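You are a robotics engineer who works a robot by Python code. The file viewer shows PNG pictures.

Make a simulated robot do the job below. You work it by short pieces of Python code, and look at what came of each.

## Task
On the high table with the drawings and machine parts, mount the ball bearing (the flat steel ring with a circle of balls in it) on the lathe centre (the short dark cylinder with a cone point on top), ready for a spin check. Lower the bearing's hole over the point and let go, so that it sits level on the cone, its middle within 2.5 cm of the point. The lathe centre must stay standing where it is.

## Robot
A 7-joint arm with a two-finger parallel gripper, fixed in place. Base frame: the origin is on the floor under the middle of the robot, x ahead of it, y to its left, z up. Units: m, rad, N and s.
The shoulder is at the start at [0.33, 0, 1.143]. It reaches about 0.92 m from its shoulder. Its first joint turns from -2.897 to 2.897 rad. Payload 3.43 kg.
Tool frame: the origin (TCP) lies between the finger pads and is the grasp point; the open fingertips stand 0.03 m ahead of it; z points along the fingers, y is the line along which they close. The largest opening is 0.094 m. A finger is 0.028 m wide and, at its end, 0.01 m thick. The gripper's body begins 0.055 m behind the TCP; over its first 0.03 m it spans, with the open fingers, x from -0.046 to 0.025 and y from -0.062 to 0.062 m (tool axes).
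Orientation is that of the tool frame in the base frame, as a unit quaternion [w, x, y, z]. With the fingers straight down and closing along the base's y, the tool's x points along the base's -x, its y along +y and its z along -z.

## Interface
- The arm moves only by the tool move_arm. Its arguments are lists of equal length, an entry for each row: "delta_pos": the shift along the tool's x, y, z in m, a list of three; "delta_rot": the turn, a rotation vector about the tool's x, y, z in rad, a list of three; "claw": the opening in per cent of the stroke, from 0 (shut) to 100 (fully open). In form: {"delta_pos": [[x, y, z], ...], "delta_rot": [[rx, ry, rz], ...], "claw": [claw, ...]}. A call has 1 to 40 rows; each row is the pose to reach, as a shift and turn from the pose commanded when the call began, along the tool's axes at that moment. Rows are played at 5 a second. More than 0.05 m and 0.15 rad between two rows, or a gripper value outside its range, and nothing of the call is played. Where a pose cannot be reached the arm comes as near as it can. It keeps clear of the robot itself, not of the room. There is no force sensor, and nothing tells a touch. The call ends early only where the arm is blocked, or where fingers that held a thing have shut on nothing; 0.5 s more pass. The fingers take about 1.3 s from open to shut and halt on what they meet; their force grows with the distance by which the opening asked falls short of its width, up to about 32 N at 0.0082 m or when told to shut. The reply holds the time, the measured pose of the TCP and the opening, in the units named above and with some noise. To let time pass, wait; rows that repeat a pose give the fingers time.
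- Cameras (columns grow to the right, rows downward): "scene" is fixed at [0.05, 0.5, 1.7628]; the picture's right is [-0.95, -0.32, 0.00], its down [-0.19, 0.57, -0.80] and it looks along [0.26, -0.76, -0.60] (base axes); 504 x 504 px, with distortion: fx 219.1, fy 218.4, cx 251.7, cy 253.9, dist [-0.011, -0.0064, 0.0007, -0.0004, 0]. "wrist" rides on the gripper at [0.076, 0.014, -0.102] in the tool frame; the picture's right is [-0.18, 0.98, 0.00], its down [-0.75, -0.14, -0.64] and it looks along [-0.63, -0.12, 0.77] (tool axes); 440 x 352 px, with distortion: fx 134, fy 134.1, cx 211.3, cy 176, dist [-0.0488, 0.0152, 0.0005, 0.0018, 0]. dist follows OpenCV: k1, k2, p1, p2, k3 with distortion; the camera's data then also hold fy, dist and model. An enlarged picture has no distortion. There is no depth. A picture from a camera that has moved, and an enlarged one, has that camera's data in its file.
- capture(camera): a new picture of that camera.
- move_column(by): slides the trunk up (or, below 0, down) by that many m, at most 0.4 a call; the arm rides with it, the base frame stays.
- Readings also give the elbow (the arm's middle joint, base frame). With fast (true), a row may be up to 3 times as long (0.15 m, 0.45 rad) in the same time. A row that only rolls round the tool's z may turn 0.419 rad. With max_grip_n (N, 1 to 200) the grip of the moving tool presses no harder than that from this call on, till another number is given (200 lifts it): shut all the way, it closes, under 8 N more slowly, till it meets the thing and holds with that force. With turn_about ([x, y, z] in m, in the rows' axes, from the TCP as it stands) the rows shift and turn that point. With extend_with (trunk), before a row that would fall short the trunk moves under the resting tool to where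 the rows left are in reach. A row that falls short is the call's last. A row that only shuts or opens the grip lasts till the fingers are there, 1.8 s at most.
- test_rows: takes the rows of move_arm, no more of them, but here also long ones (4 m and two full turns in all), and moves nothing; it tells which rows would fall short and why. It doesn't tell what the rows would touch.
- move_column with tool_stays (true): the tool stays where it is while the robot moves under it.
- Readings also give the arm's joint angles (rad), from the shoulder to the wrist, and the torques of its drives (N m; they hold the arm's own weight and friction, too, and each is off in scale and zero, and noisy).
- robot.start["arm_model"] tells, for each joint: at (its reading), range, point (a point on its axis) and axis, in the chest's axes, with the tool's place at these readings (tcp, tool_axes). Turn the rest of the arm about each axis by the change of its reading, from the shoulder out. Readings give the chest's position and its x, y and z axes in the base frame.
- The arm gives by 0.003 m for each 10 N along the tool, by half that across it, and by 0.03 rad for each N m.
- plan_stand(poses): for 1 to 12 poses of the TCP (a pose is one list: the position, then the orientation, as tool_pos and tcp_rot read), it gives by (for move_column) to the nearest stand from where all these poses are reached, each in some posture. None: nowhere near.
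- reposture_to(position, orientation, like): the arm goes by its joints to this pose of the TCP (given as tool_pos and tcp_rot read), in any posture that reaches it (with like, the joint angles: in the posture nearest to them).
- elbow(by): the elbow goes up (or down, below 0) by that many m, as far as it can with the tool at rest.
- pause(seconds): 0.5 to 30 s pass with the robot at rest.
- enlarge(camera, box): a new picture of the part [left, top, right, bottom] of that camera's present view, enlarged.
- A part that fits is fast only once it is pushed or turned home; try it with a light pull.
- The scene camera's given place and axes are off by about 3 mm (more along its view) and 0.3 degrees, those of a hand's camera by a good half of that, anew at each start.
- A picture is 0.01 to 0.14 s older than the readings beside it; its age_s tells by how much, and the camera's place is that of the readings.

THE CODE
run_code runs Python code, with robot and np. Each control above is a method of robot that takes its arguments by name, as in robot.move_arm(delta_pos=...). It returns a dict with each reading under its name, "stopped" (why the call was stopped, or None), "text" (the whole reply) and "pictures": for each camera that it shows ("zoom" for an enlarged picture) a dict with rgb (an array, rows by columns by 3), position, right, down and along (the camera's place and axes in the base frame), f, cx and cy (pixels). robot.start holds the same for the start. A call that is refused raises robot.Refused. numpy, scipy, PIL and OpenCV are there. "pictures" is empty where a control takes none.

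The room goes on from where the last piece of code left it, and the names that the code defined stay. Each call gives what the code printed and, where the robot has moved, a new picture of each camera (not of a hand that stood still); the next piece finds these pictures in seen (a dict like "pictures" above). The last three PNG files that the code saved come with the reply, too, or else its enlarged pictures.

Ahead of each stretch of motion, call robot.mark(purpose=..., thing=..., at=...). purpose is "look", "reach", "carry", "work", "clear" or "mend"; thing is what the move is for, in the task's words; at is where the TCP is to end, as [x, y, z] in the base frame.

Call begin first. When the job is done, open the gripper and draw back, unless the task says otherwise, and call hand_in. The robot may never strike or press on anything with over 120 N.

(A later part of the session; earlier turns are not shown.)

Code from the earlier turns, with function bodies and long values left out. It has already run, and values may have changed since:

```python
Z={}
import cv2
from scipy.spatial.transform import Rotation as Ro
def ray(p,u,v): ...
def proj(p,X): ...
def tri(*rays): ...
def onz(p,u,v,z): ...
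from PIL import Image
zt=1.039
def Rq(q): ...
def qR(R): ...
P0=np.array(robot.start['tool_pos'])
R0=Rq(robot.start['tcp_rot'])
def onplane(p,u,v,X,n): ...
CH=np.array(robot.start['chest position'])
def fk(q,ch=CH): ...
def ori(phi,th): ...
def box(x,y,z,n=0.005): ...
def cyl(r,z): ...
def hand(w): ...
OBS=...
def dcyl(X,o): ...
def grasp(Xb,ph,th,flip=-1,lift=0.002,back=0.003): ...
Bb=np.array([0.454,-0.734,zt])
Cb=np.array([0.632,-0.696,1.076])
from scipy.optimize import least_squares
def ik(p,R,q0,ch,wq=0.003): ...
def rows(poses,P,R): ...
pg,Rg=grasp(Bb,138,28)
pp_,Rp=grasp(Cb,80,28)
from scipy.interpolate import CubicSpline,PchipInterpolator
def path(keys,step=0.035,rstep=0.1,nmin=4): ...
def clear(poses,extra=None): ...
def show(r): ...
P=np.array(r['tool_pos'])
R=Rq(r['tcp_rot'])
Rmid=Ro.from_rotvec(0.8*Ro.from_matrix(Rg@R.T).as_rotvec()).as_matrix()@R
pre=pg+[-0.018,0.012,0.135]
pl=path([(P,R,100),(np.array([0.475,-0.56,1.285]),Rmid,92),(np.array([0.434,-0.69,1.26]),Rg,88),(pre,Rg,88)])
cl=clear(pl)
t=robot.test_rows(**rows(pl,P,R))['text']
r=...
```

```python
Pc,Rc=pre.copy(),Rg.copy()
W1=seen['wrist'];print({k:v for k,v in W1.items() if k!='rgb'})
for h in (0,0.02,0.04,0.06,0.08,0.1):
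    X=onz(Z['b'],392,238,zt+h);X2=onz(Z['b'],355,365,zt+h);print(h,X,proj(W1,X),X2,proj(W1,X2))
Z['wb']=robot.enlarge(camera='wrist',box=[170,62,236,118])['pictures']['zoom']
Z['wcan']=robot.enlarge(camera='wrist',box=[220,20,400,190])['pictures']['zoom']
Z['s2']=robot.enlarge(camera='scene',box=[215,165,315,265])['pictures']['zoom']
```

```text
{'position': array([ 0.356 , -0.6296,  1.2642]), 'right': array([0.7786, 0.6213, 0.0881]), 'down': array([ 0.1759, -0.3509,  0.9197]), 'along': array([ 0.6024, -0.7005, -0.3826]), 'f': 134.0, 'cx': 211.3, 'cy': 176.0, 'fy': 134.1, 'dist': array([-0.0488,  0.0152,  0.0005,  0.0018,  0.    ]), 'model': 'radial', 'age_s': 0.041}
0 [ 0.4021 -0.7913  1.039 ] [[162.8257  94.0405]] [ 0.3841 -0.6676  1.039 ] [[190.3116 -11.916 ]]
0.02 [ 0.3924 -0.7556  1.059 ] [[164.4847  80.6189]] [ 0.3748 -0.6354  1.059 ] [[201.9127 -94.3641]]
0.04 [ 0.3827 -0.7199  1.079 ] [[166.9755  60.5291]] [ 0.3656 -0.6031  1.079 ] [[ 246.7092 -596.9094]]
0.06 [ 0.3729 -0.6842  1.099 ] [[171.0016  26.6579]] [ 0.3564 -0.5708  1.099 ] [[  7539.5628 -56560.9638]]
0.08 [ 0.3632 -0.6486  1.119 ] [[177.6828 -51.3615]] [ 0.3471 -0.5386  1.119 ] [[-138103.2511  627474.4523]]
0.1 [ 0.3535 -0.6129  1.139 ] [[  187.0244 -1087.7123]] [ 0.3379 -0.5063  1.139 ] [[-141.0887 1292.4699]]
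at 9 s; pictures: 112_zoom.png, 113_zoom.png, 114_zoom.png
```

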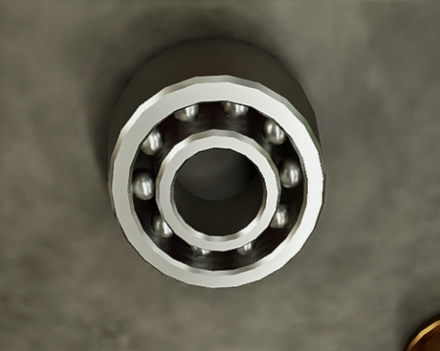

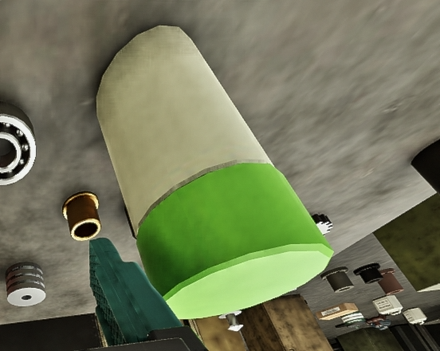

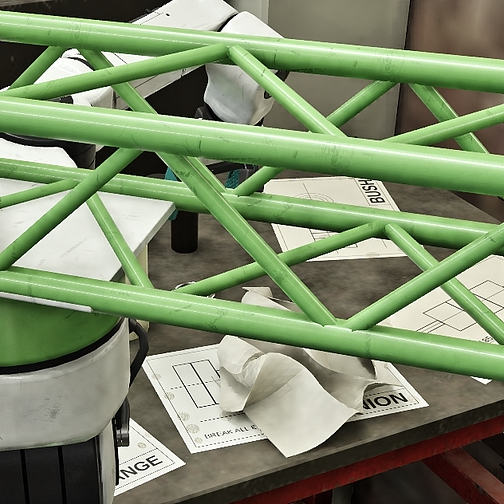

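```python
wb=Z['wb']
Bt,e=tri(ray(Z['b'],257,248),ray(wb,218,191));print('bearing top',Bt,e)
for nm,pts in (('outer',[(109,185),(325,185),(216,76),(222,288)]),('hole',[(173,192),(264,192),(218,147),(219,236)])):
    X=np.array([onz(wb,u,v,Bt[2]-0.001) for u,v in pts]);print(nm,X.mean(0),np.linalg.norm(X[0]-X[1]),np.linalg.norm(X[2]-X[3]))
for z in (1.03,1.035,1.04): print(z,np.linalg.norm((onz(wb,212,39,z)-Bt)[:2]))
print('BUSH paper corner',tri(ray(Z['b2'],254,98),ray(W1,146,174)),tri(ray(Z['b2'],296,202),ray(W1,127,121)))
s2=Z['s2']
for nm,(u,v) in dict(edge1=(130,500),edge2=(480,402),pap1=(142,361),pap2=(190,451),pap3=(430,405),front=(288,457),left=(222,400),right=(395,381),far=(245,288),lobe=(222,342),peak=(275,347)).items():
    print(nm,[onz(s2,u,v,zt+h) for h in (0,0.04,0.08,0.12)])
Z['rag2']=robot.enlarge(camera='scene',box=[248,214,300,266])['pictures']['zoom']
Z['wtop']=robot.enlarge(camera='wrist',box=[60,0,280,110])['pictures']['zoom']
```

```text
bearing top [ 0.4558 -0.7455  1.0466] [0.0022310612913143558, 0.0022310612913143293]
outer [ 0.4539 -0.7455  1.0456] 0.060603498562113695 0.061128217435941386
hole [ 0.4543 -0.7462  1.0456] 0.02575043853395699 0.025899020444066466
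1.03 0.03011594217699629
1.035 0.032738529365958564
1.04 0.035361245276159865
BUSH paper corner (array([ 0.3808, -0.7462,  1.2149]), [0.0017827473770560742, 0.0017827473770560133]) (array([ 0.3637, -0.8927,  1.0351]), [0.0013051754152737377, 0.0013051754152735187])
edge1 [array([ 0.3847, -0.3149,  1.039 ]), array([ 0.3662, -0.2699,  1.079 ]), array([ 0.3477, -0.2248,  1.119 ]), array([ 0.3292, -0.1798,  1.159 ])]
edge2 [array([ 0.0614, -0.6138,  1.039 ]), array([ 0.0607, -0.5523,  1.079 ]), array([ 0.0601, -0.4907,  1.119 ]), array([ 0.0595, -0.4292,  1.159 ])]
pap1 [array([ 0.467 , -0.5717,  1.039 ]), array([ 0.4439, -0.5124,  1.079 ]), array([ 0.4209, -0.4532,  1.119 ]), array([ 0.3978, -0.394 ,  1.159 ])]
pap2 [array([ 0.3524, -0.4151,  1.039 ]), array([ 0.3357, -0.3645,  1.079 ]), array([ 0.319, -0.314,  1.119]), array([ 0.3023, -0.2634,  1.159 ])]
pap3 [array([ 0.1158, -0.589 ,  1.039 ]), array([ 0.1122, -0.5288,  1.079 ]), array([ 0.1085, -0.4686,  1.119 ]), array([ 0.1049, -0.4084,  1.159 ])]
front [array([ 0.2476, -0.4389,  1.039 ]), array([ 0.2367, -0.387 ,  1.079 ]), array([ 0.2258, -0.3351,  1.119 ]), array([ 0.2149, -0.2832,  1.159 ])]
left [array([ 0.3483, -0.5215,  1.039 ]), array([ 0.3318, -0.465 ,  1.079 ]), array([ 0.3153, -0.4086,  1.119 ]), array([ 0.2989, -0.3521,  1.159 ])]
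right [array([ 0.1633, -0.6266,  1.039 ]), array([ 0.157 , -0.5644,  1.079 ]), array([ 0.1507, -0.5021,  1.119 ]), array([ 0.1445, -0.4398,  1.159 ])]
far [array([ 0.3985, -0.7922,  1.039 ]), array([ 0.3792, -0.7208,  1.079 ]), array([ 0.36  , -0.6494,  1.119 ]), array([ 0.3407, -0.578 ,  1.159 ])]
lobe [array([ 0.3866, -0.6463,  1.039 ]), array([ 0.368 , -0.5829,  1.079 ]), array([ 0.3494, -0.5196,  1.119 ]), array([ 0.3308, -0.4562,  1.159 ])]
peak [array([ 0.3199, -0.656 ,  1.039 ]), array([ 0.305 , -0.5921,  1.079 ]), array([ 0.2901, -0.5282,  1.119 ]), array([ 0.2751, -0.4643,  1.159 ])]
at 9 s; pictures: 115_zoom.png, 116_zoom.png
```

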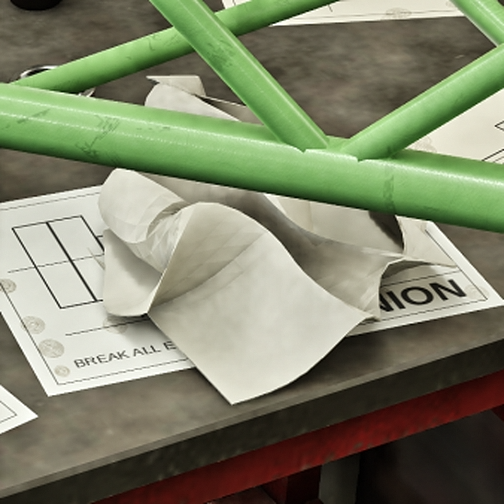

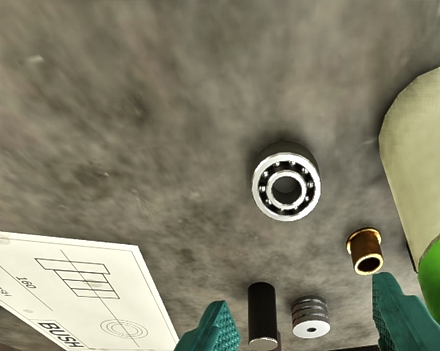

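```python
zt=1.031
wc=Z['wcan'];c3=Z['c3']
sil=[(wc,97,105),(wc,108,160),(wc,125,215),(wc,137,255),(wc,148,285),(wc,190,39),(wc,230,101),(wc,268,158),(wc,300,198),(wc,328,240),(c3,305,112),(c3,311,195),(c3,435,105),(c3,439,195),(c3,322,375),(c3,441,375)]
def f(x,sil=sil):
    o=[]
    for p,u,v in sil:
        a,d=ray(p,u,v);n=np.array([-d[1],d[0]]);n/=np.linalg.norm(n);o.append(abs((x[:2]-a[:2])@n)-x[2])
    return o
s=least_squares(f,[.52,-.65,.035]);print(s.x,s.fun)
s_=least_squares(lambda x:f(x,sil[:10]+[]) +[x[2]-0.034],[.52,-.65,.035]);print(s_.x,s_.fun)
for z in (1.19,1.2,1.21): print(z,onz(c3,370,110,z),onz(wc,250,282,z))
def overlay(p,sets,name,sc=2):
    im=cv2.resize(np.ascontiguousarray(p['rgb']).astype(np.uint8),None,fx=sc,fy=sc,interpolation=cv2.INTER_CUBIC)
    for X,col in sets:
        for u,v in proj(p,X):
            if abs(u)<3000 and abs(v)<3000: cv2.circle(im,(int((u+.5)*sc),int((v+.5)*sc)),1,col,-1)
    Image.fromarray(im).save(name)
def edges(x,y,z,n=14):
    o=[]
    for ax in range(3):
        L=[x,y,z]
        g=[np.linspace(*L[i],n) if i==ax else np.array(L[i]) for i in range(3)]
        o.append(np.stack(np.meshgrid(*g),-1).reshape(-1,3))
    return np.vstack(o)
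def circ(x,y,r_,z,n=60):
    a=np.linspace(0,2*np.pi,n);return np.c_[x+r_*np.cos(a),y+r_*np.sin(a),np.full(n,z)]
al=np.array([-.63,-.12,.77]);rt=np.array([-.18,.98,0]);dn=np.array([-.75,-.14,-.64])
camE=np.array([.076,.014,-.102])+edges((-.017,.017),(-.017,.017),(-.032,0))@np.stack([rt,dn,al])
bodyE=edges((-.046,.025),(-.062,.062),(-.085,-.055),30)
fE=np.vstack([edges((-.014,.014),(s1*.047,s1*.057),(0,.03)) for s1 in (1,-1)])
overlay(Z['f'],[(camE@R0.T+P0,(255,0,0)),(bodyE@R0.T+P0,(255,255,0)),(fE@R0.T+P0,(255,0,255))],'o1.png')
P=np.array(r['tool_pos']);R=Rq(r['tcp_rot'])
fE2=np.vstack([edges((-.014,.014),(s1*.0412,s1*.0512),(0,.03)) for s1 in (1,-1)])
overlay(W1,[(bodyE@R.T+P,(255,255,0)),(fE2@R.T+P,(255,0,255)),(circ(*s.x,zt),(255,0,0)),(circ(*s.x,1.205),(255,0,0))],'o2.png',3)
```

```text
[ 0.5244 -0.6519  0.0359] [-0.0034  0.0013  0.0015  0.0018  0.001  -0.0003 -0.0004 -0.0002  0.0013
  0.0013  0.0001 -0.0006 -0.0012 -0.0001 -0.0011 -0.0013]
[ 0.511  -0.6501  0.0334] [-0.0036  0.0007  0.0009  0.0012  0.0005 -0.0006 -0.0008 -0.0006  0.0008
  0.0008 -0.0006]
1.19 [ 0.5398 -0.687   1.19  ] [ 0.5647 -0.6474  1.19  ]
1.2 [ 0.5312 -0.6663  1.2   ] [ 0.5366 -0.645   1.2   ]
1.21 [ 0.5227 -0.6456  1.21  ] [ 0.5085 -0.6426  1.21  ]
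at 9 s; pictures: o1.png, o2.png
```

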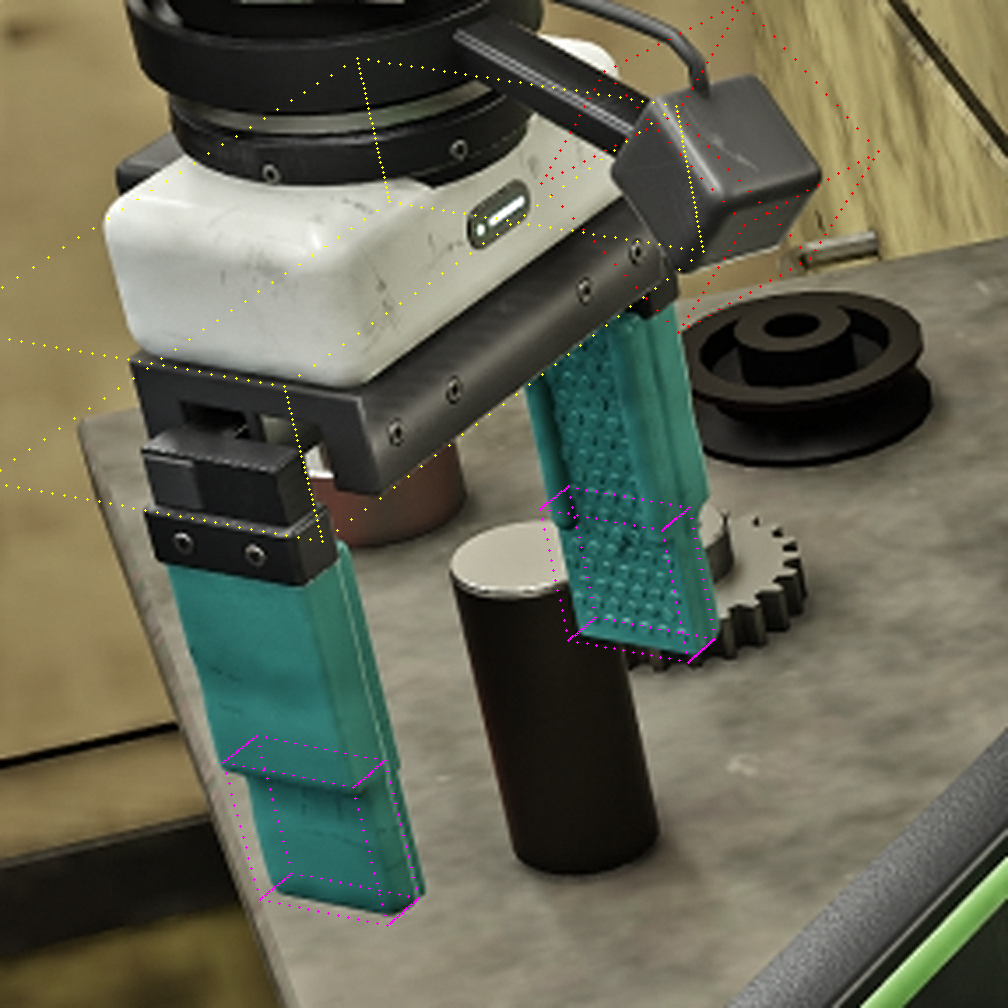

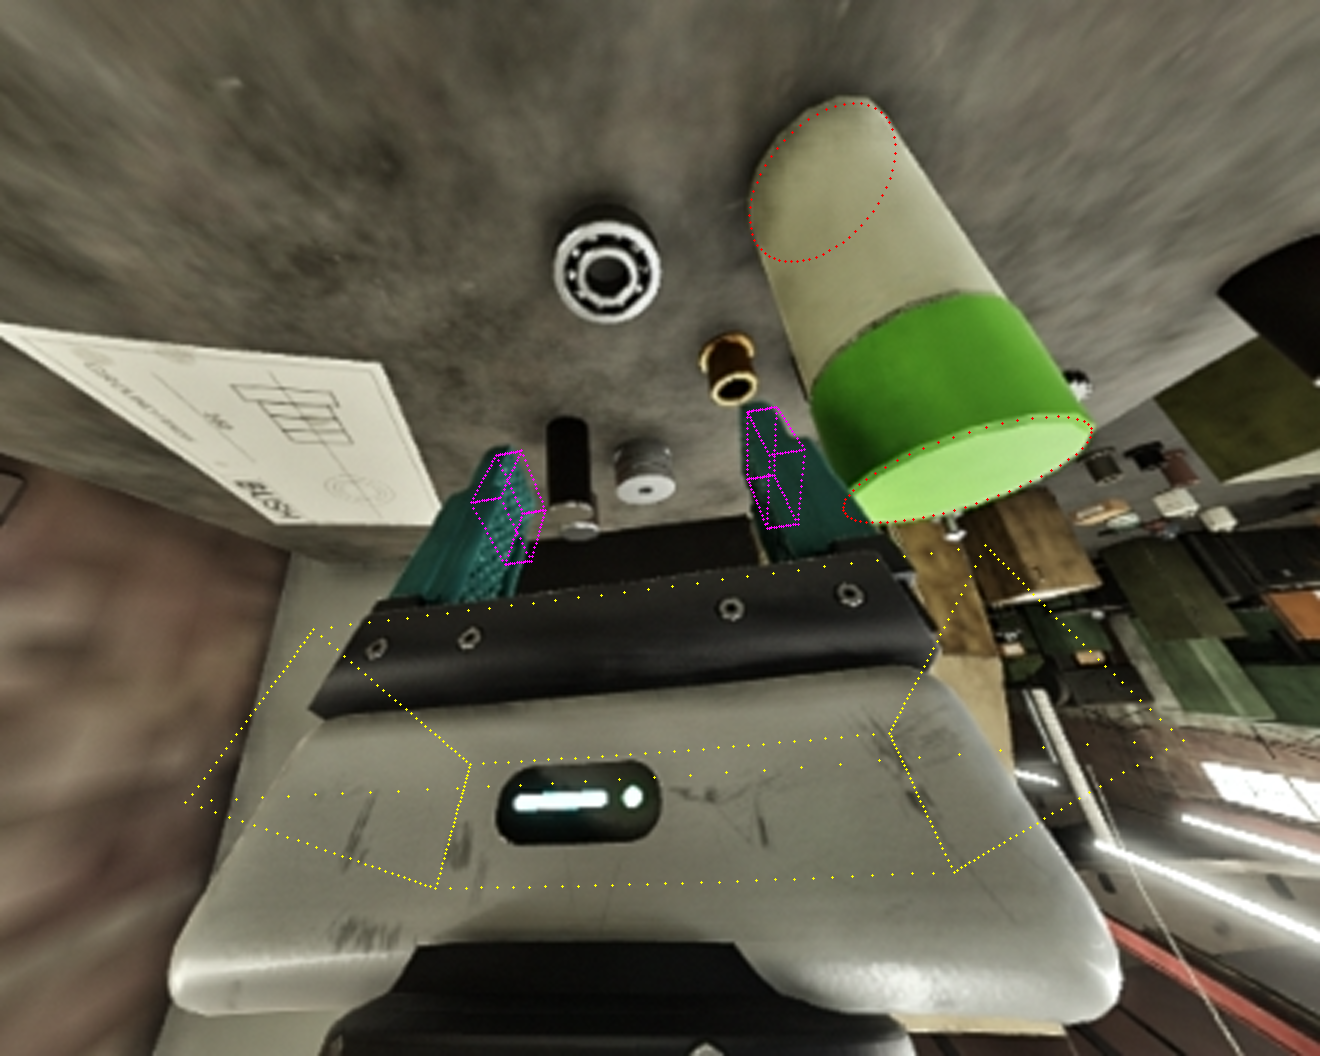

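```python
from scipy.spatial import cKDTree
def hand(w):
    P={}
    P['fing']=np.vstack([box((-.014,.014),(s*w/2,s*(w/2+.01)),(0,.03)) for s in(1,-1)]+[box((-.019,.019),(s*w/2,s*(w/2+.015)),(-.07,0)) for s in(1,-1)])
    P['body']=np.vstack([box((-.026,.026),(-.05,.05),(-.108,-.055)),box((-.046,0),(-.03,.03),(-.108,-.06)),cyl(.042,(-.15,-.11)),cyl(.055,(-.26,-.15))])
    P['cam']=np.array([.076,.014,-.102])+box((-.013,.013),(-.013,.013),(-.027,0.0))@np.stack([rt,dn,al])
    return P
OBS['can']=(0.5244,-0.6519,0.036,1.208)
bu=tri(ray(wc,88,229),ray(Z['z2'],17,85));print('bush top',bu,onz(wc,81,205,zt+.003))
OBS['bush']=(bu[0][0],bu[0][1],0.02,bu[0][2]+.002)
poly=np.array([(192,82),(242,82),(246,98),(300,116),(335,158),(400,182),(440,212),(455,245),(395,295),(340,340),(270,372),(205,300),(160,292),(152,190),(163,163),(184,158),(190,110)],np.float32)
G=box((0.1,0.48),(-0.85,-0.35),(zt,zt+0.16),0.004)
uv=proj(Z['rag'],G);m=np.zeros((504,504),np.uint8);cv2.fillPoly(m,[poly.astype(np.int32)],1)
ok=(uv>=0).all(1)&(uv<503).all(1);G=G[ok];uv=uv[ok].round().astype(int);G=G[m[uv[:,1],uv[:,0]]>0]
def inview(p,X):
    d=X-p['position'];a=d@p['along'];n=np.hypot(d@p['right'],d@p['down'])/np.maximum(a,1e-6);uv=proj(p,X)
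    return (a>0)&(n<2.2)&(uv[:,0]>0)&(uv[:,0]<440)&(uv[:,1]>0)&(uv[:,1]<150)
G=G[~inview(W1,G)];print(len(G));T=cKDTree(G)
Bb=np.array([0.4545,-0.7455,zt])
for th in (26,28,30):
  for ph in (105,110,115,120,125,130,138):
    p,Rr=grasp(Bb,ph,th)
    A=np.vstack(list(hand(.078).values()))@Rr.T+p
    print(th,ph,'can %.3f sheet %.3f reach %.3f'%(min(dcyl(A+[0,0,h],OBS['can']) for h in (0,.05,.1)),min(T.query(A+[0,0,h])[0].min() for h in (0,.02,.04,.06,.08)),np.linalg.norm(p-Rr[:,2]*.205-CH-[0,0,.2])))
```

```text
bush top (array([ 0.5735, -0.7512,  1.0653]), [0.000503720962182374, 0.0005037209621826799]) [ 0.5681 -0.7496  1.034 ]
95812
26 105 can 0.001 sheet 0.043 reach 0.671
26 110 can 0.007 sheet 0.045 reach 0.672
26 115 can 0.013 sheet 0.041 reach 0.674
26 120 can 0.017 sheet 0.029 reach 0.677
26 125 can 0.021 sheet 0.017 reach 0.680
26 130 can 0.024 sheet 0.005 reach 0.685
26 138 can 0.026 sheet 0.000 reach 0.693
28 105 can 0.001 sheet 0.039 reach 0.664
28 110 can 0.008 sheet 0.041 reach 0.665
28 115 can 0.013 sheet 0.040 reach 0.667
28 120 can 0.017 sheet 0.028 reach 0.670
28 125 can 0.021 sheet 0.016 reach 0.674
28 130 can 0.024 sheet 0.004 reach 0.679
28 138 can 0.026 sheet 0.001 reach 0.688
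30 105 can 0.001 sheet 0.036 reach 0.657
30 110 can 0.008 sheet 0.037 reach 0.658
30 115 can 0.013 sheet 0.039 reach 0.661
30 120 can 0.017 sheet 0.027 reach 0.664
30 125 can 0.021 sheet 0.015 reach 0.668
30 130 can 0.024 sheet 0.003 reach 0.673
30 138 can 0.026 sheet 0.000 reach 0.683
at 9 s; pictures: none, as the robot has not moved
```

```python
pg,Rg=grasp(Bb,121,28)
def go(pl,**kw):
    global Pc,Rc,r
    r=robot.move_arm(**rows(pl,Pc,Rc),**kw);Pc,Rc=pl[-1][0].copy(),pl[-1][1].copy();show(r)
    print('cmd',Pc,'err',np.array(r['tool_pos'])-Pc,Ro.from_matrix(Rq(r['tcp_rot'])@Rc.T).as_rotvec());return r
Pc=np.array(r['tool_pos'])
robot.mark(purpose='reach',thing='ball bearing',at=[float(x) for x in pg])
pl=path([(Pc,Rc,88),(pg+[-.002,0,.075],Rg,84),(pg+[0,0,.03],Rg,84)],step=0.025)
cl=clear(pl);sh=min(T.query(np.vstack(list(hand(.08).values()))@R_.T+p_)[0].min() for p_,R_,_ in pl);print(len(pl),cl,sh)
if cl['can']>0.013 and sh>0.012:
    go(pl)
    W2=robot.capture(camera='wrist')['pictures']['wrist']
    u,v=proj(W2,Bb+[0,0,.01])[0]
    Z['wb2']=robot.enlarge(camera='wrist',box=[int(u-50),int(v-40),int(u+50),int(v+40)])['pictures']['zoom']
```

```text
7 {'can': 0.018, 'h1': 0.234, 'h1t': 0.246, 'h2': 0.289, 'bush': 0.047, 'cyl': 0.115} 0.028432409156934353
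stopped None
t 10.3
tool_pos [0.4516, -0.742, 1.0963]
tcp_rot [0.212, 0.477, 0.845, -0.116]
width 0.0789
joint angles [1.068, 1.531, 1.653, 0.663, -1.265, -1.133, -0.794]
joint torques [0.01, 27.84, -7.07, -0.18, -0.6, 0.34, 0.01]
elbow [0.475, -0.3447, 1.3265]
chest position [0.3303, 0.0001, 1.3428]
cmd [ 0.4521 -0.7415  1.0961] err [-0.0005 -0.0005  0.0002] [ 0.0037 -0.005   0.0035]
at 10 s; pictures: scene, wrist, 119_zoom.png
```

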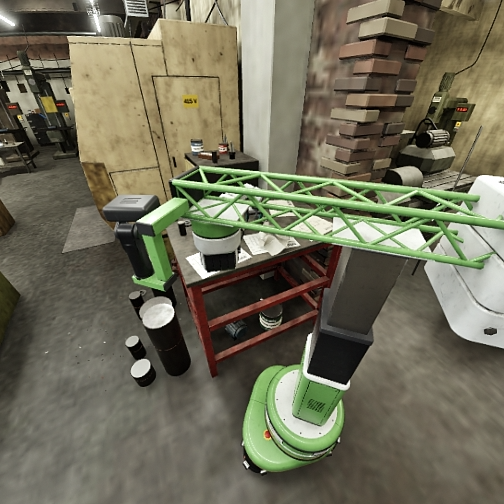

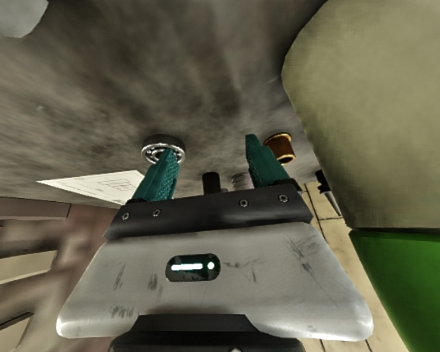

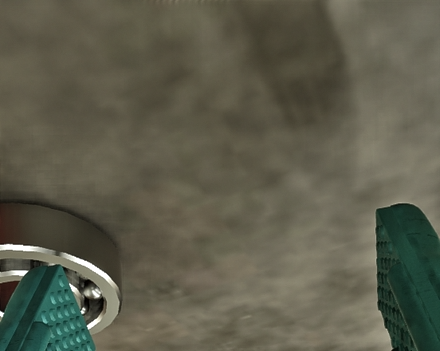

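```python
print({k:v for k,v in W2.items() if k!='rgb'})
print('bearing now',onz(W2,163,154,1.046))
Z['wb3']=robot.enlarge(camera='wrist',box=[128,122,198,178])['pictures']['zoom']
Z['s3']=robot.enlarge(camera='scene',box=[230,190,290,250])['pictures']['zoom']
W3=robot.capture(camera='wrist')['pictures']['wrist']
pc1=onz(W1,127,121,zt);pc2=onz(W1,0,108,zt);cy=onz(W1,189,143,zt)
overlay(W3,[(circ(.5244,-.6519,.036,zt),(255,0,0)),(circ(*Bb[:2],.03,1.046),(255,255,0)),(circ(.571,-.751,.015,1.065),(0,255,0)),(circ(*pc1[:2],.004,zt),(255,0,255)),(circ(*cy[:2],.02,zt),(0,255,255))],'o2.png',3)
Image.fromarray(Z['wb3']['rgb']).resize((880,702),Image.BICUBIC).save('o3.png');Image.fromarray(Z['s3']['rgb']).save('o4.png')
```

```text
{'position': array([ 0.4024, -0.6371,  1.1496]), 'right': array([0.925 , 0.369 , 0.0902]), 'down': array([ 0.0651, -0.388 ,  0.9194]), 'along': array([ 0.3742, -0.8446, -0.3829]), 'f': 134.0, 'cx': 211.3, 'cy': 176.0, 'fy': 134.1, 'dist': array([-0.0488,  0.0152,  0.0005,  0.0018,  0.    ]), 'model': 'radial', 'age_s': 0.034}
bearing now [ 0.4073 -0.8039  1.046 ]
at 10 s; pictures: o2.png, o3.png, o4.png
```

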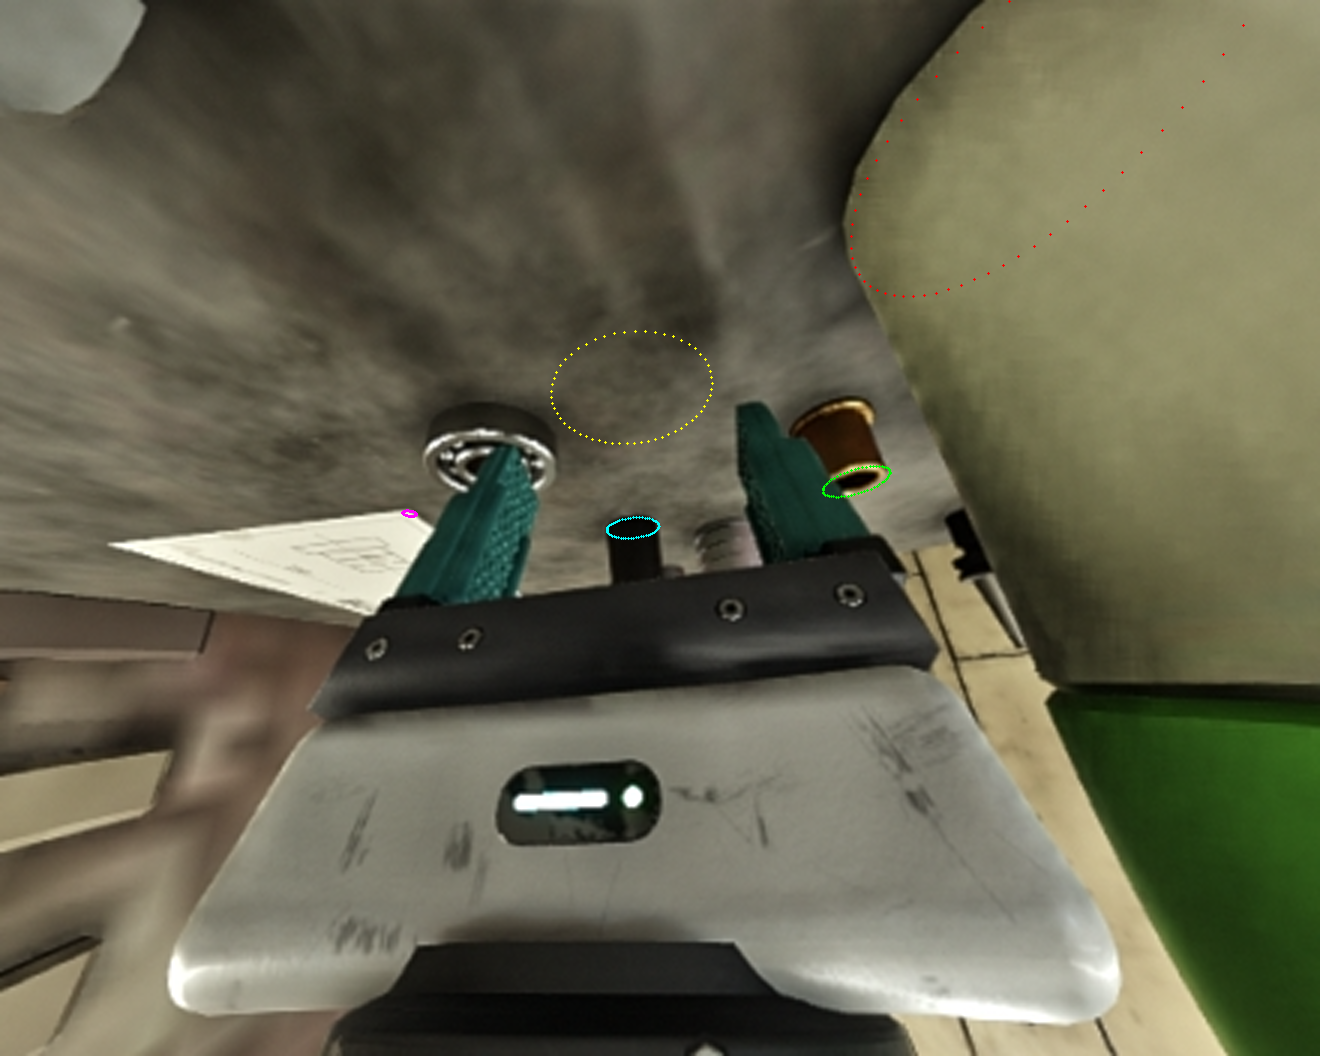

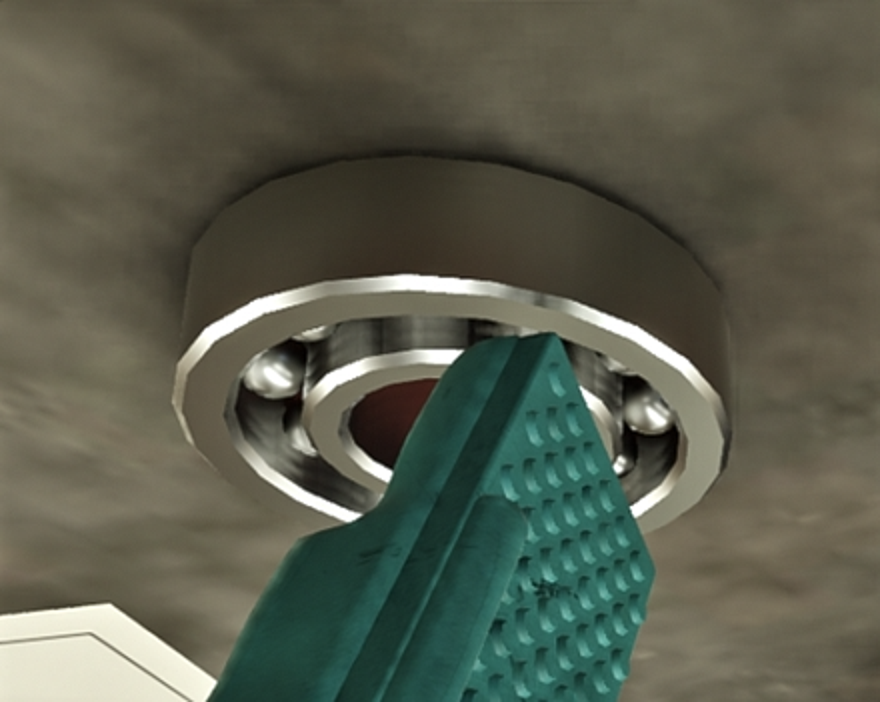

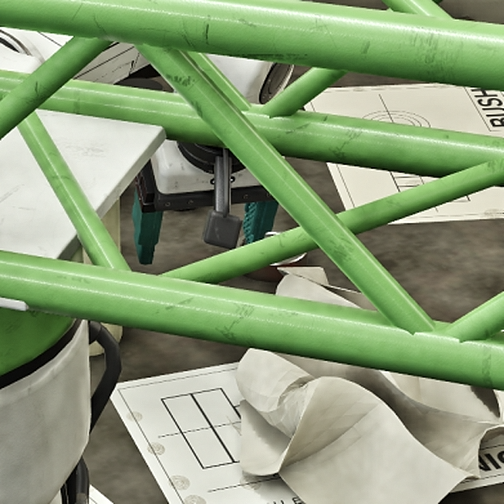

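```python
print('spot',tri(ray(W1,76.2,27.6),ray(W2,40,107.5)))
print('paper corner',tri(ray(W1,126.3,120.8),ray(W2,135.5,169.3)), 'corner2',tri(ray(Z['b2'],472,193),ray(W2,35.5,181.3)))
def ortho(p,z,x0=0.36,x1=0.50,y0=-0.72,y1=-0.675,n=0.001):
    xs,ys=np.meshgrid(np.arange(x0,x1,n),np.arange(y0,y1,n));uv=proj(p,np.c_[xs.ravel(),ys.ravel(),np.full(xs.size,z)]).astype(np.float32)
    g=cv2.cvtColor(np.ascontiguousarray(p['rgb']),cv2.COLOR_RGB2GRAY).astype(np.float32)
    o=cv2.remap(g,uv[:,0].reshape(xs.shape),uv[:,1].reshape(xs.shape),cv2.INTER_LINEAR);return cv2.GaussianBlur(o,(0,0),1.5)-cv2.GaussianBlur(o,(0,0),8)
for z in np.arange(1.022,1.043,0.002):
    a,b_=[ortho(p,z,0.27,0.36,-0.84,-0.76) for p in (W1,W2)];a2,b2=[ortho(p,z,0.37,0.41,-0.755,-0.70) for p in (W1,W2)]
    print(round(z,3),np.corrcoef(a.ravel(),b_.ravel())[0,1].round(3),np.corrcoef(a2.ravel(),b2.ravel())[0,1].round(3))
w3=Z['wb3']
def fitc(X):
    s=least_squares(lambda x:np.hypot(X[:,0]-x[0],X[:,1]-x[1])-x[2],[*X.mean(0)[:2],.03]);return s.x,np.abs(s.fun).max()
top=np.array([(172,400),(178,362),(205,327),(258,298),(330,281),(412,274),(495,282),(575,300),(645,329),(697,369),(725,415),(727,463),(700,505),(190,443),(230,480)])/2
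bot=np.array([(192,250),(222,208),(270,180),(335,161),(410,156),(490,163),(570,182),(635,211),(690,250),(722,295)])/2
for z in (1.029,1.031,1.033):
    print(z,fitc(np.array([onz(w3,u,v,z+.014) for u,v in top])),fitc(np.array([onz(w3,u,v,z) for u,v in bot])))
print('sheet tip',[tri(ray(Z['rag'],*a),ray(W2,*b_)) for a in ((193,84),(240,84),(195,100)) for b_ in ((48,2),(35,27),(20,38))])
```

```text
spot (array([ 0.2914, -0.777 ,  1.0267]), [3.9514850696923964e-05, 3.951485069689432e-05])
paper corner (array([ 0.3612, -0.9046,  1.0257]), [0.000543966212574995, 0.0005439662125751373]) corner2 (array([ 0.177 , -0.9823,  1.032 ]), [0.0009533811478890072, 0.0009533811478887716])
1.022 0.623 0.739
1.024 0.791 0.804
1.026 0.9 0.852
1.028 0.925 0.881
1.03 0.859 0.885
1.032 0.728 0.862
1.034 0.557 0.811
1.036 0.406 0.739
1.038 0.289 0.648
1.04 0.209 0.547
1.042 0.161 0.449
1.029 (array([ 0.4098, -0.8149,  0.0311]), np.float64(0.0004976387636107769)) (array([ 0.4098, -0.8134,  0.031 ]), np.float64(0.00013673939106926755))
1.031 (array([ 0.4097, -0.8116,  0.0305]), np.float64(0.0004883022013294491)) (array([ 0.4097, -0.8105,  0.0305]), np.float64(0.00013447173951752073))
1.033 (array([ 0.4095, -0.8083,  0.0299]), np.float64(0.00047896563912805043)) (array([ 0.4096, -0.8076,  0.03  ]), np.float64(0.00013220408800010408))
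sheet tip [(array([ 0.3737, -0.6631,  1.105 ]), [0.006795344538897309, 0.006795344538897322]), (array([ 0.3718, -0.6664,  1.1053]), [0.003803913215923728, 0.003803913215923611]), (array([ 0.3705, -0.6674,  1.1066]), [0.0017589444878601068, 0.0017589444878597668]), (array([ 0.353 , -0.6799,  1.0905]), [0.02061476409363064, 0.02061476409363055]), (array([ 0.3497, -0.6868,  1.0888]), [0.016167966046359977, 0.01616796604635999]), (array([ 0.3473, -0.6896,  1.0895]), [0.013004033141007825, 0.013004033141008299]), (array([ 0.3702, -0.6667,  1.0925]), [0.003758312363973798, 0.003758312363973902]), (array([ 0.3682, -0.67  ,  1.0937]), [0.00013027789261849535, 0.00013027789261836904]), (array([ 0.3668, -0.6706,  1.0957]), [0.0023036696822666095, 0.0023036696822662734])]
at 10 s; pictures: none, as the robot has not moved
```

```python
P=np.array(r['tool_pos']);R=Rq(r['tcp_rot'])
print('left corner',proj(w3,P+R@[.014,-r['width']/2,.03]),(278,166.5),w3['f'],'right',proj(Z['wb2'],P+R@[.014,r['width']/2,.03]),(376,208),Z['wb2']['f'])
uv=proj(W2,G);keep=~inview(W2,G)|((uv[:,0]<52)&(uv[:,1]<42));G=G[keep];T=cKDTree(G)
zt=1.029
OBS['can']=(0.5235,-0.6519,0.037,1.208)
Bb=np.array([0.4098,-0.8135,zt])
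for th in (36,38,40):
  for ph in (85,90,95,100):
    p,Rr=grasp(Bb,ph,th,back=0.001)
    pl=path([(Pc,Rc,84),(p+[0,0,.028],Rr,88)],step=0.025)+[(p,Rr,88)]
    sh=min(T.query(np.vstack(list(hand(.08).values()))@R_.T+p_)[0].min() for p_,R_,_ in pl)
    print(th,ph,clear(pl)['can'],'sheet %.3f reach %.3f'%(sh,np.linalg.norm(p-Rr[:,2]*.205-CH-[0,0,.2])),robot.test_rows(**rows(pl,Pc,Rc))['text'][:150])
```

```text
left corner [[302.1441 174.127 ]] (278, 166.5) 815.3 right [[390.488  216.1842]] (376, 208) 570.5
36 85 0.018 sheet 0.030 reach 0.703 every row is in reach
36 90 0.019 sheet 0.029 reach 0.701 every row is in reach
36 95 0.02 sheet 0.029 reach 0.700 every row is in reach
36 100 0.021 sheet 0.018 reach 0.701 every row is in reach
38 85 0.016 sheet 0.030 reach 0.697 every row is in reach
38 90 0.019 sheet 0.029 reach 0.695 every row is in reach
38 95 0.02 sheet 0.028 reach 0.694 every row is in reach
38 100 0.021 sheet 0.018 reach 0.695 every row is in reach
40 85 0.013 sheet 0.030 reach 0.691 every row is in reach
40 90 0.019 sheet 0.029 reach 0.689 every row is in reach
40 95 0.02 sheet 0.028 reach 0.688 every row is in reach
40 100 0.021 sheet 0.017 reach 0.689 every row is in reach
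at 10 s; pictures: scene, wrist
```

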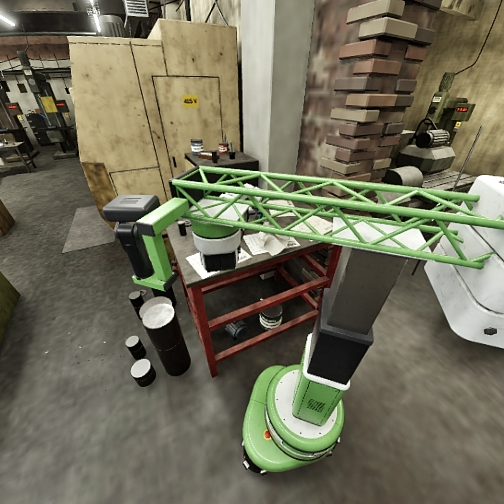

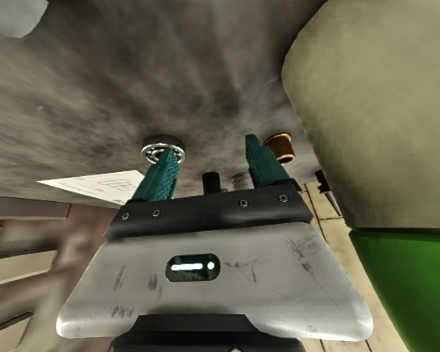

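```python
def fixw(p):
    q=dict(p);q['position']=p['position']+0.0037*p['right']+0.0016*p['down'];return q
zt=1.030
w3f=fixw(w3)
a=fitc(np.array([onz(w3f,u,v,zt+.0145) for u,v in top]));b_=fitc(np.array([onz(w3f,u,v,zt) for u,v in bot]));print(a,b_)
print('old bearing',tri(ray(Z['b'],257,248),ray(fixw(wb),218,191)),'tip',tri(ray(Z['c'],240,184),ray(fixw(Z['wc']),106,222)))
Bb=np.r_[(a[0][:2]+b_[0][:2])/2,zt]
pg,Rg=grasp(Bb,93,40,back=0.001)
robot.mark(purpose='reach',thing='ball bearing',at=[float(x) for x in pg])
pl=path([(Pc,Rc,84),(pg+[0,0.003,.022],Rg,88)],step=0.025);print(len(pl),clear(pl))
go(pl)
W4=robot.capture(camera='wrist')['pictures']['wrist']
u,v=proj(fixw(W4),Bb+[0,0,.015])[0]
Z['wb4']=robot.enlarge(camera='wrist',box=[int(u-55),int(v-44),int(u+55),int(v+44)])['pictures']['zoom']
```

```text
(array([ 0.4133, -0.8147,  0.0312]), np.float64(0.000499061562261531)) (array([ 0.4134, -0.8139,  0.0312]), np.float64(0.00013765187136200244))
old bearing (array([ 0.457 , -0.7437,  1.0482]), [0.0003569697817701606, 0.00035696978177003847]) tip (array([ 0.6355, -0.7028,  1.1028]), [0.000771964090564171, 0.0007719640905639007])
8 {'can': 0.018, 'h1': 0.237, 'h1t': 0.249, 'h2': 0.29, 'bush': 0.049, 'cyl': 0.059}
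stopped None
t 12.4
tool_pos [0.4106, -0.8019, 1.0859]
tcp_rot [0.25, 0.647, 0.681, -0.234]
width 0.0818
joint angles [1.126, 1.422, 1.534, 0.517, -1.346, -0.768, -0.182]
joint torques [-0.46, 28.13, -5.2, 0.81, -0.9, 0.66, 0.06]
elbow [0.4534, -0.3484, 1.2893]
chest position [0.3293, -0.0004, 1.3425]
cmd [ 0.4129 -0.8017  1.086 ] err [-0.0023 -0.0002 -0.0001] [-0.0007 -0.0048  0.0006]
at 12 s; pictures: scene, wrist, 139_zoom.png
```

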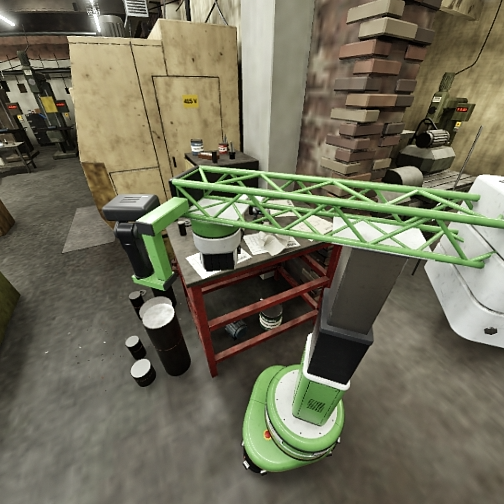

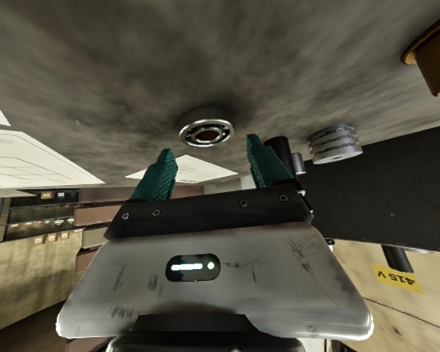

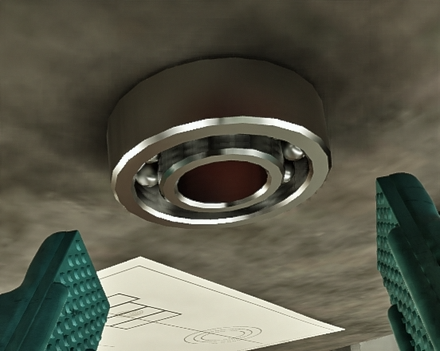

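```python
w4=fixw(Z['wb4'])
P=np.array(r['tool_pos']);R=Rq(r['tcp_rot'])
fE2=np.vstack([edges((-.014,.014),(s1*.041,s1*.051),(0,.03)) for s1 in (1,-1)])
overlay(w4,[(circ(*Bb[:2],.031,zt),(255,0,0)),(circ(*Bb[:2],.031,zt+.015),(255,255,0)),(circ(*Bb[:2],.0125,zt+.016),(0,255,0)),(fE2@R.T+P,(255,0,255))],'o2.png',3)
top4=np.array([(111,181),(120,160),(150,136),(200,119),(250,116),(295,124),(323,139),(332,160),(324,183),(300,205),(255,221),(200,227),(150,222),(120,205)])
bot4=np.array([(108,125),(118,102),(150,75),(190,61),(230,57),(270,62),(300,76),(320,97)])
def res(x):
    o=[]
    for p,pts,z in ((w4,top4,x[3]+x[4]),(w4,bot4,x[3]),(w3f,top,x[3]+x[4]),(w3f,bot,x[3])):
        X=np.array([onz(p,u,v,z) for u,v in pts]);o+=list(np.hypot(X[:,0]-x[0],X[:,1]-x[1])-x[2])
    return o
s=least_squares(res,[*Bb[:2],.031,zt,.015]);print(s.x,np.abs(s.fun).max())
for z in (1.028,1.030,1.032,1.034): print(z,fitc(np.array([onz(w4,u,v,z) for u,v in bot4])),fitc(np.array([onz(w4,u,v,z+.015) for u,v in top4])))
print('low corner',P+R@[.014,0,.03])
```

```text
[ 0.4133 -0.8099  0.0304  1.0328  0.0148] 0.0012413332478086736
1.028 (array([ 0.413 , -0.8172,  0.0313]), np.float64(0.00023843501349429114)) (array([ 0.413 , -0.8192,  0.0324]), np.float64(0.0009900022939449901))
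1.03 (array([ 0.4132, -0.814 ,  0.0306]), np.float64(0.00023301688184299355)) (array([ 0.4132, -0.8153,  0.0315]), np.float64(0.000962884047527951))
1.032 (array([ 0.4134, -0.8108,  0.0299]), np.float64(0.0002275987502148788)) (array([ 0.4135, -0.8114,  0.0306]), np.float64(0.000935765801079208))
1.034 (array([ 0.4136, -0.8076,  0.0292]), np.float64(0.00022218061860410782)) (array([ 0.4137, -0.8075,  0.0297]), np.float64(0.0009086475546758385))
low corner [ 0.4112 -0.8105  1.0539]
at 12 s; pictures: o2.png
```

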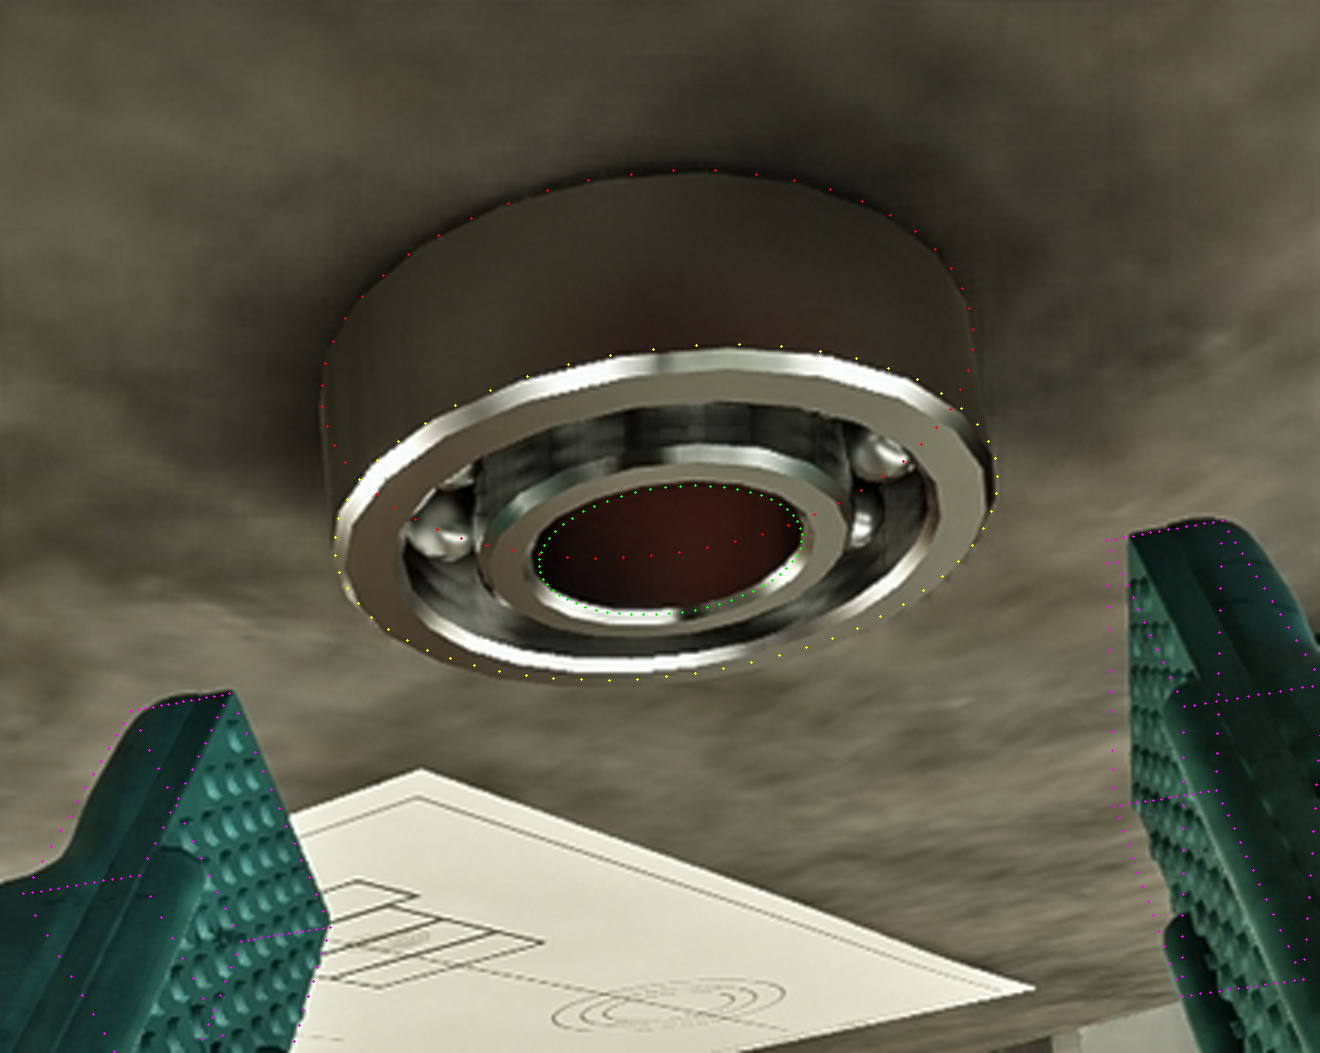

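```python
zt=1.0315;Bb=np.array([0.4133,-0.812,zt])
pg,Rg=grasp(Bb,93,40,back=0.0005);pg=pg+[0.0012,0,0]
pl=path([(Pc,Rc,88),(pg,Rg,88)],nmin=4)+[(pg,Rg,88),(pg,Rg,0)]
go(pl)
W5=robot.capture(camera='wrist')['pictures']['wrist']
Z['wb5']=robot.enlarge(camera='wrist',box=[152,104,262,192])['pictures']['zoom']
```

```text
stopped None
t 14.7
tool_pos [0.4125, -0.8034, 1.0647]
tcp_rot [0.25, 0.646, 0.682, -0.236]
width 0.0607
joint angles [1.148, 1.388, 1.515, 0.463, -1.344, -0.735, -0.141]
joint torques [-0.6, 26.94, -5.17, 0.54, -0.94, 0.5, 0.08]
elbow [0.4462, -0.3482, 1.2766]
chest position [0.3292, -0.0004, 1.3425]
cmd [ 0.414  -0.803   1.0655] err [-0.0015 -0.0004 -0.0008] [-0.0035 -0.0013  0.0022]
at 15 s; pictures: scene, wrist, 143_zoom.png
```

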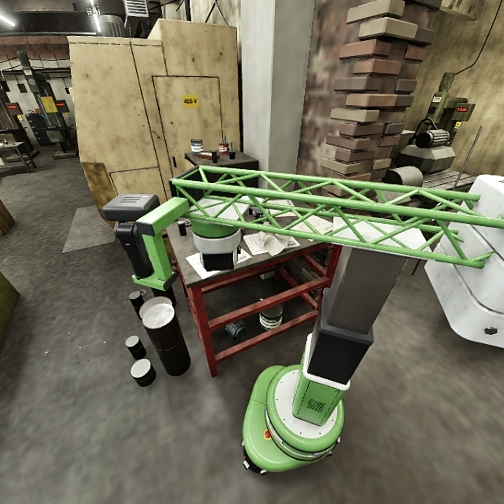

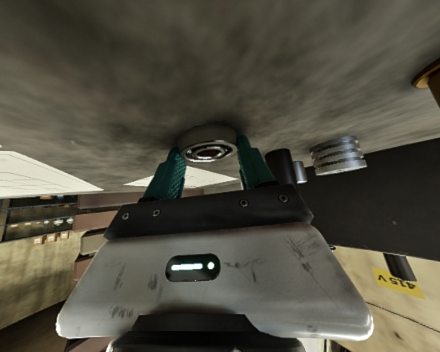

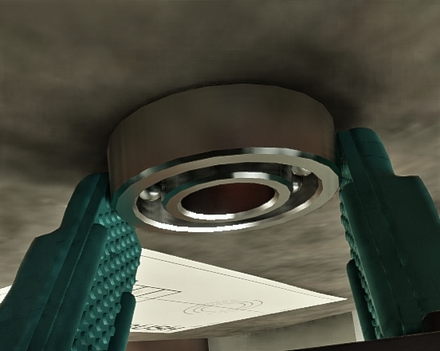

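```python
P=np.array(r['tool_pos']);R=Rq(r['tcp_rot'])
Bt_=R.T@(Bb-P);Nt=R.T@[0,0,1.];print(Bt_,Nt)
ext=(np.vstack([circ(*Bb[:2],.031,zt),circ(*Bb[:2],.031,zt+.016)])-P)@R
tip=np.array([0.635,-0.702,1.103])
OBS['h1']=(0.773,-0.692,0.033,1.10);OBS['h1t']=(0.773,-0.692,0.021,1.175);OBS['tip']=(tip[0],tip[1],0.003,tip[2])
def at(X,ph):
    Rr=ori(ph,40)*[-1,-1,1];return np.array(X)-Rr@Bt_,Rr,0
for ph in (70,75,80,85,90):
    p,Rr,_=at([tip[0],tip[1],1.07],ph);print(ph,clear([(p+[0,0,h],Rr,84) for h in (0,.05,.1)]))
keys=[(Pc,Rc,0),at([0.416,-0.805,1.10],93),at([0.455,-0.775,1.185],91),at([0.535,-0.745,1.212],86),at([0.618,-0.713,1.185],80),at([tip[0],tip[1],1.125],78)]
pl=path(keys,step=0.03);cl=clear(pl,ext)
sh=min(T.query(np.vstack(list(hand(.062).values()))@R_.T+p_)[0].min() for p_,R_,_ in pl)
t=robot.test_rows(**rows(pl,Pc,Rc))['text'];print(len(pl),cl,sh,t)
if min(cl.values())>0.018 and sh>0.015 and t.startswith('every'):
    robot.mark(purpose='carry',thing='ball bearing',at=[float(x) for x in at([tip[0],tip[1],1.072],78)[0]])
    go(pl)
    W6=robot.capture(camera='wrist')['pictures']['wrist']
    Z['wb6']=robot.enlarge(camera='wrist',box=[137,58,277,170])['pictures']['zoom']
```

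```text
[0.0148 0.0003 0.0309] [-0.6455  0.0011 -0.7638]
70 {'can': 0.03, 'h1': 0.042, 'h1t': 0.051, 'h2': 0.127, 'bush': 0.034, 'cyl': 0.173, 'tip': 0.036}
75 {'can': 0.029, 'h1': 0.045, 'h1t': 0.056, 'h2': 0.128, 'bush': 0.031, 'cyl': 0.169, 'tip': 0.036}
80 {'can': 0.027, 'h1': 0.047, 'h1t': 0.059, 'h2': 0.128, 'bush': 0.028, 'cyl': 0.165, 'tip': 0.036}
85 {'can': 0.024, 'h1': 0.049, 'h1t': 0.061, 'h2': 0.128, 'bush': 0.026, 'cyl': 0.161, 'tip': 0.036}
90 {'can': 0.02, 'h1': 0.051, 'h1t': 0.063, 'h2': 0.128, 'bush': 0.023, 'cyl': 0.158, 'tip': 0.036}
19 {'can': 0.02, 'h1': 0.073, 'h1t': 0.066, 'h2': 0.137, 'bush': 0.064, 'cyl': 0.065, 'tip': 0.035} 0.04049356751360832 every row is in reach
stopped None
t 19.1
tool_pos [0.6344, -0.695, 1.1582]
tcp_rot [0.215, 0.73, 0.592, -0.265]
width 0.0607
joint angles [0.602, 1.426, 1.388, 0.759, -1.67, -0.967, 0.534]
joint torques [-0.12, 28.01, -8.49, 1.99, -1.44, 0.73, 0.06]
elbow [0.6124, -0.2397, 1.2978]
chest position [0.3301, 0.0001, 1.3425]
cmd [ 0.6365 -0.6936  1.1582] err [-0.0021 -0.0014 -0.    ] [ 0.0015 -0.0005  0.0015]
at 19 s; pictures: scene, wrist, 148_zoom.png
```

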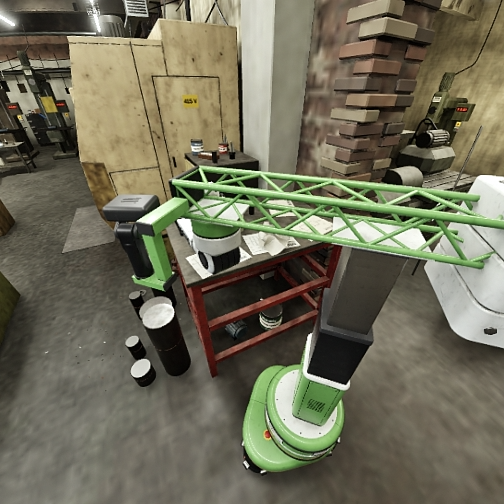

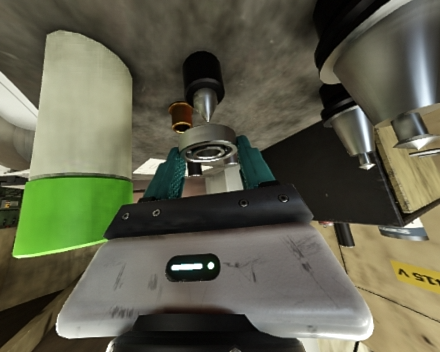

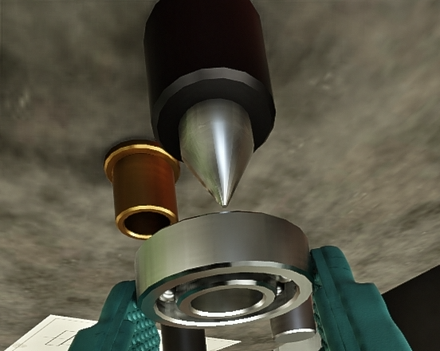

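```python
w6=fixw(Z['wb6']);P=np.array(r['tool_pos']);R=Rq(r['tcp_rot'])
rs=[ray(w6,224,209),ray(Z['c'],240,184),ray(fixw(Z['wc']),106,222)]
print('tip',tri(*rs),tri(*rs[:2]),tri(rs[0],rs[2]),onz(w6,224,209,1.103))
print('bearing bottom',P+R@Bt_,R@Nt)
Z['wc6']=robot.enlarge(camera='wrist',box=[153,46,253,126])['pictures']['zoom']
Z['wb7']=robot.enlarge(camera='wrist',box=[152,104,262,192])['pictures']['zoom']
t6=tri(*rs)[0]
overlay(fixw(Z['wc6']),[(circ(*t6[:2],.0245,zt),(255,0,0)),(circ(*t6[:2],.0245,1.065),(255,255,0)),(circ(*t6[:2],.014,1.068),(0,255,0)),(circ(*t6[:2],.014,1.075),(0,255,255)),(t6[None],(255,0,255))],'o2.png',3)
Image.fromarray(cv2.resize(np.hstack([Z['wb5']['rgb'],Z['wb7']['rgb']]),None,fx=1.6,fy=1.6)).save('o3.png')
```

```text
tip (array([ 0.6366, -0.7063,  1.1013]), [0.000823539623357123, 0.000584451265750395, 0.0013037578327625965]) (array([ 0.6369, -0.7062,  1.102 ]), [0.00023724084717794252, 0.00023724084717813643]) (array([ 0.6362, -0.7084,  1.0998]), [0.0009087875661591281, 0.0009087875661590632]) [ 0.6372 -0.7052  1.103 ]
bearing bottom [ 0.6329 -0.7033  1.125 ] [-0.0001 -0.0052  1.    ]
at 19 s; pictures: o2.png, o3.png
```

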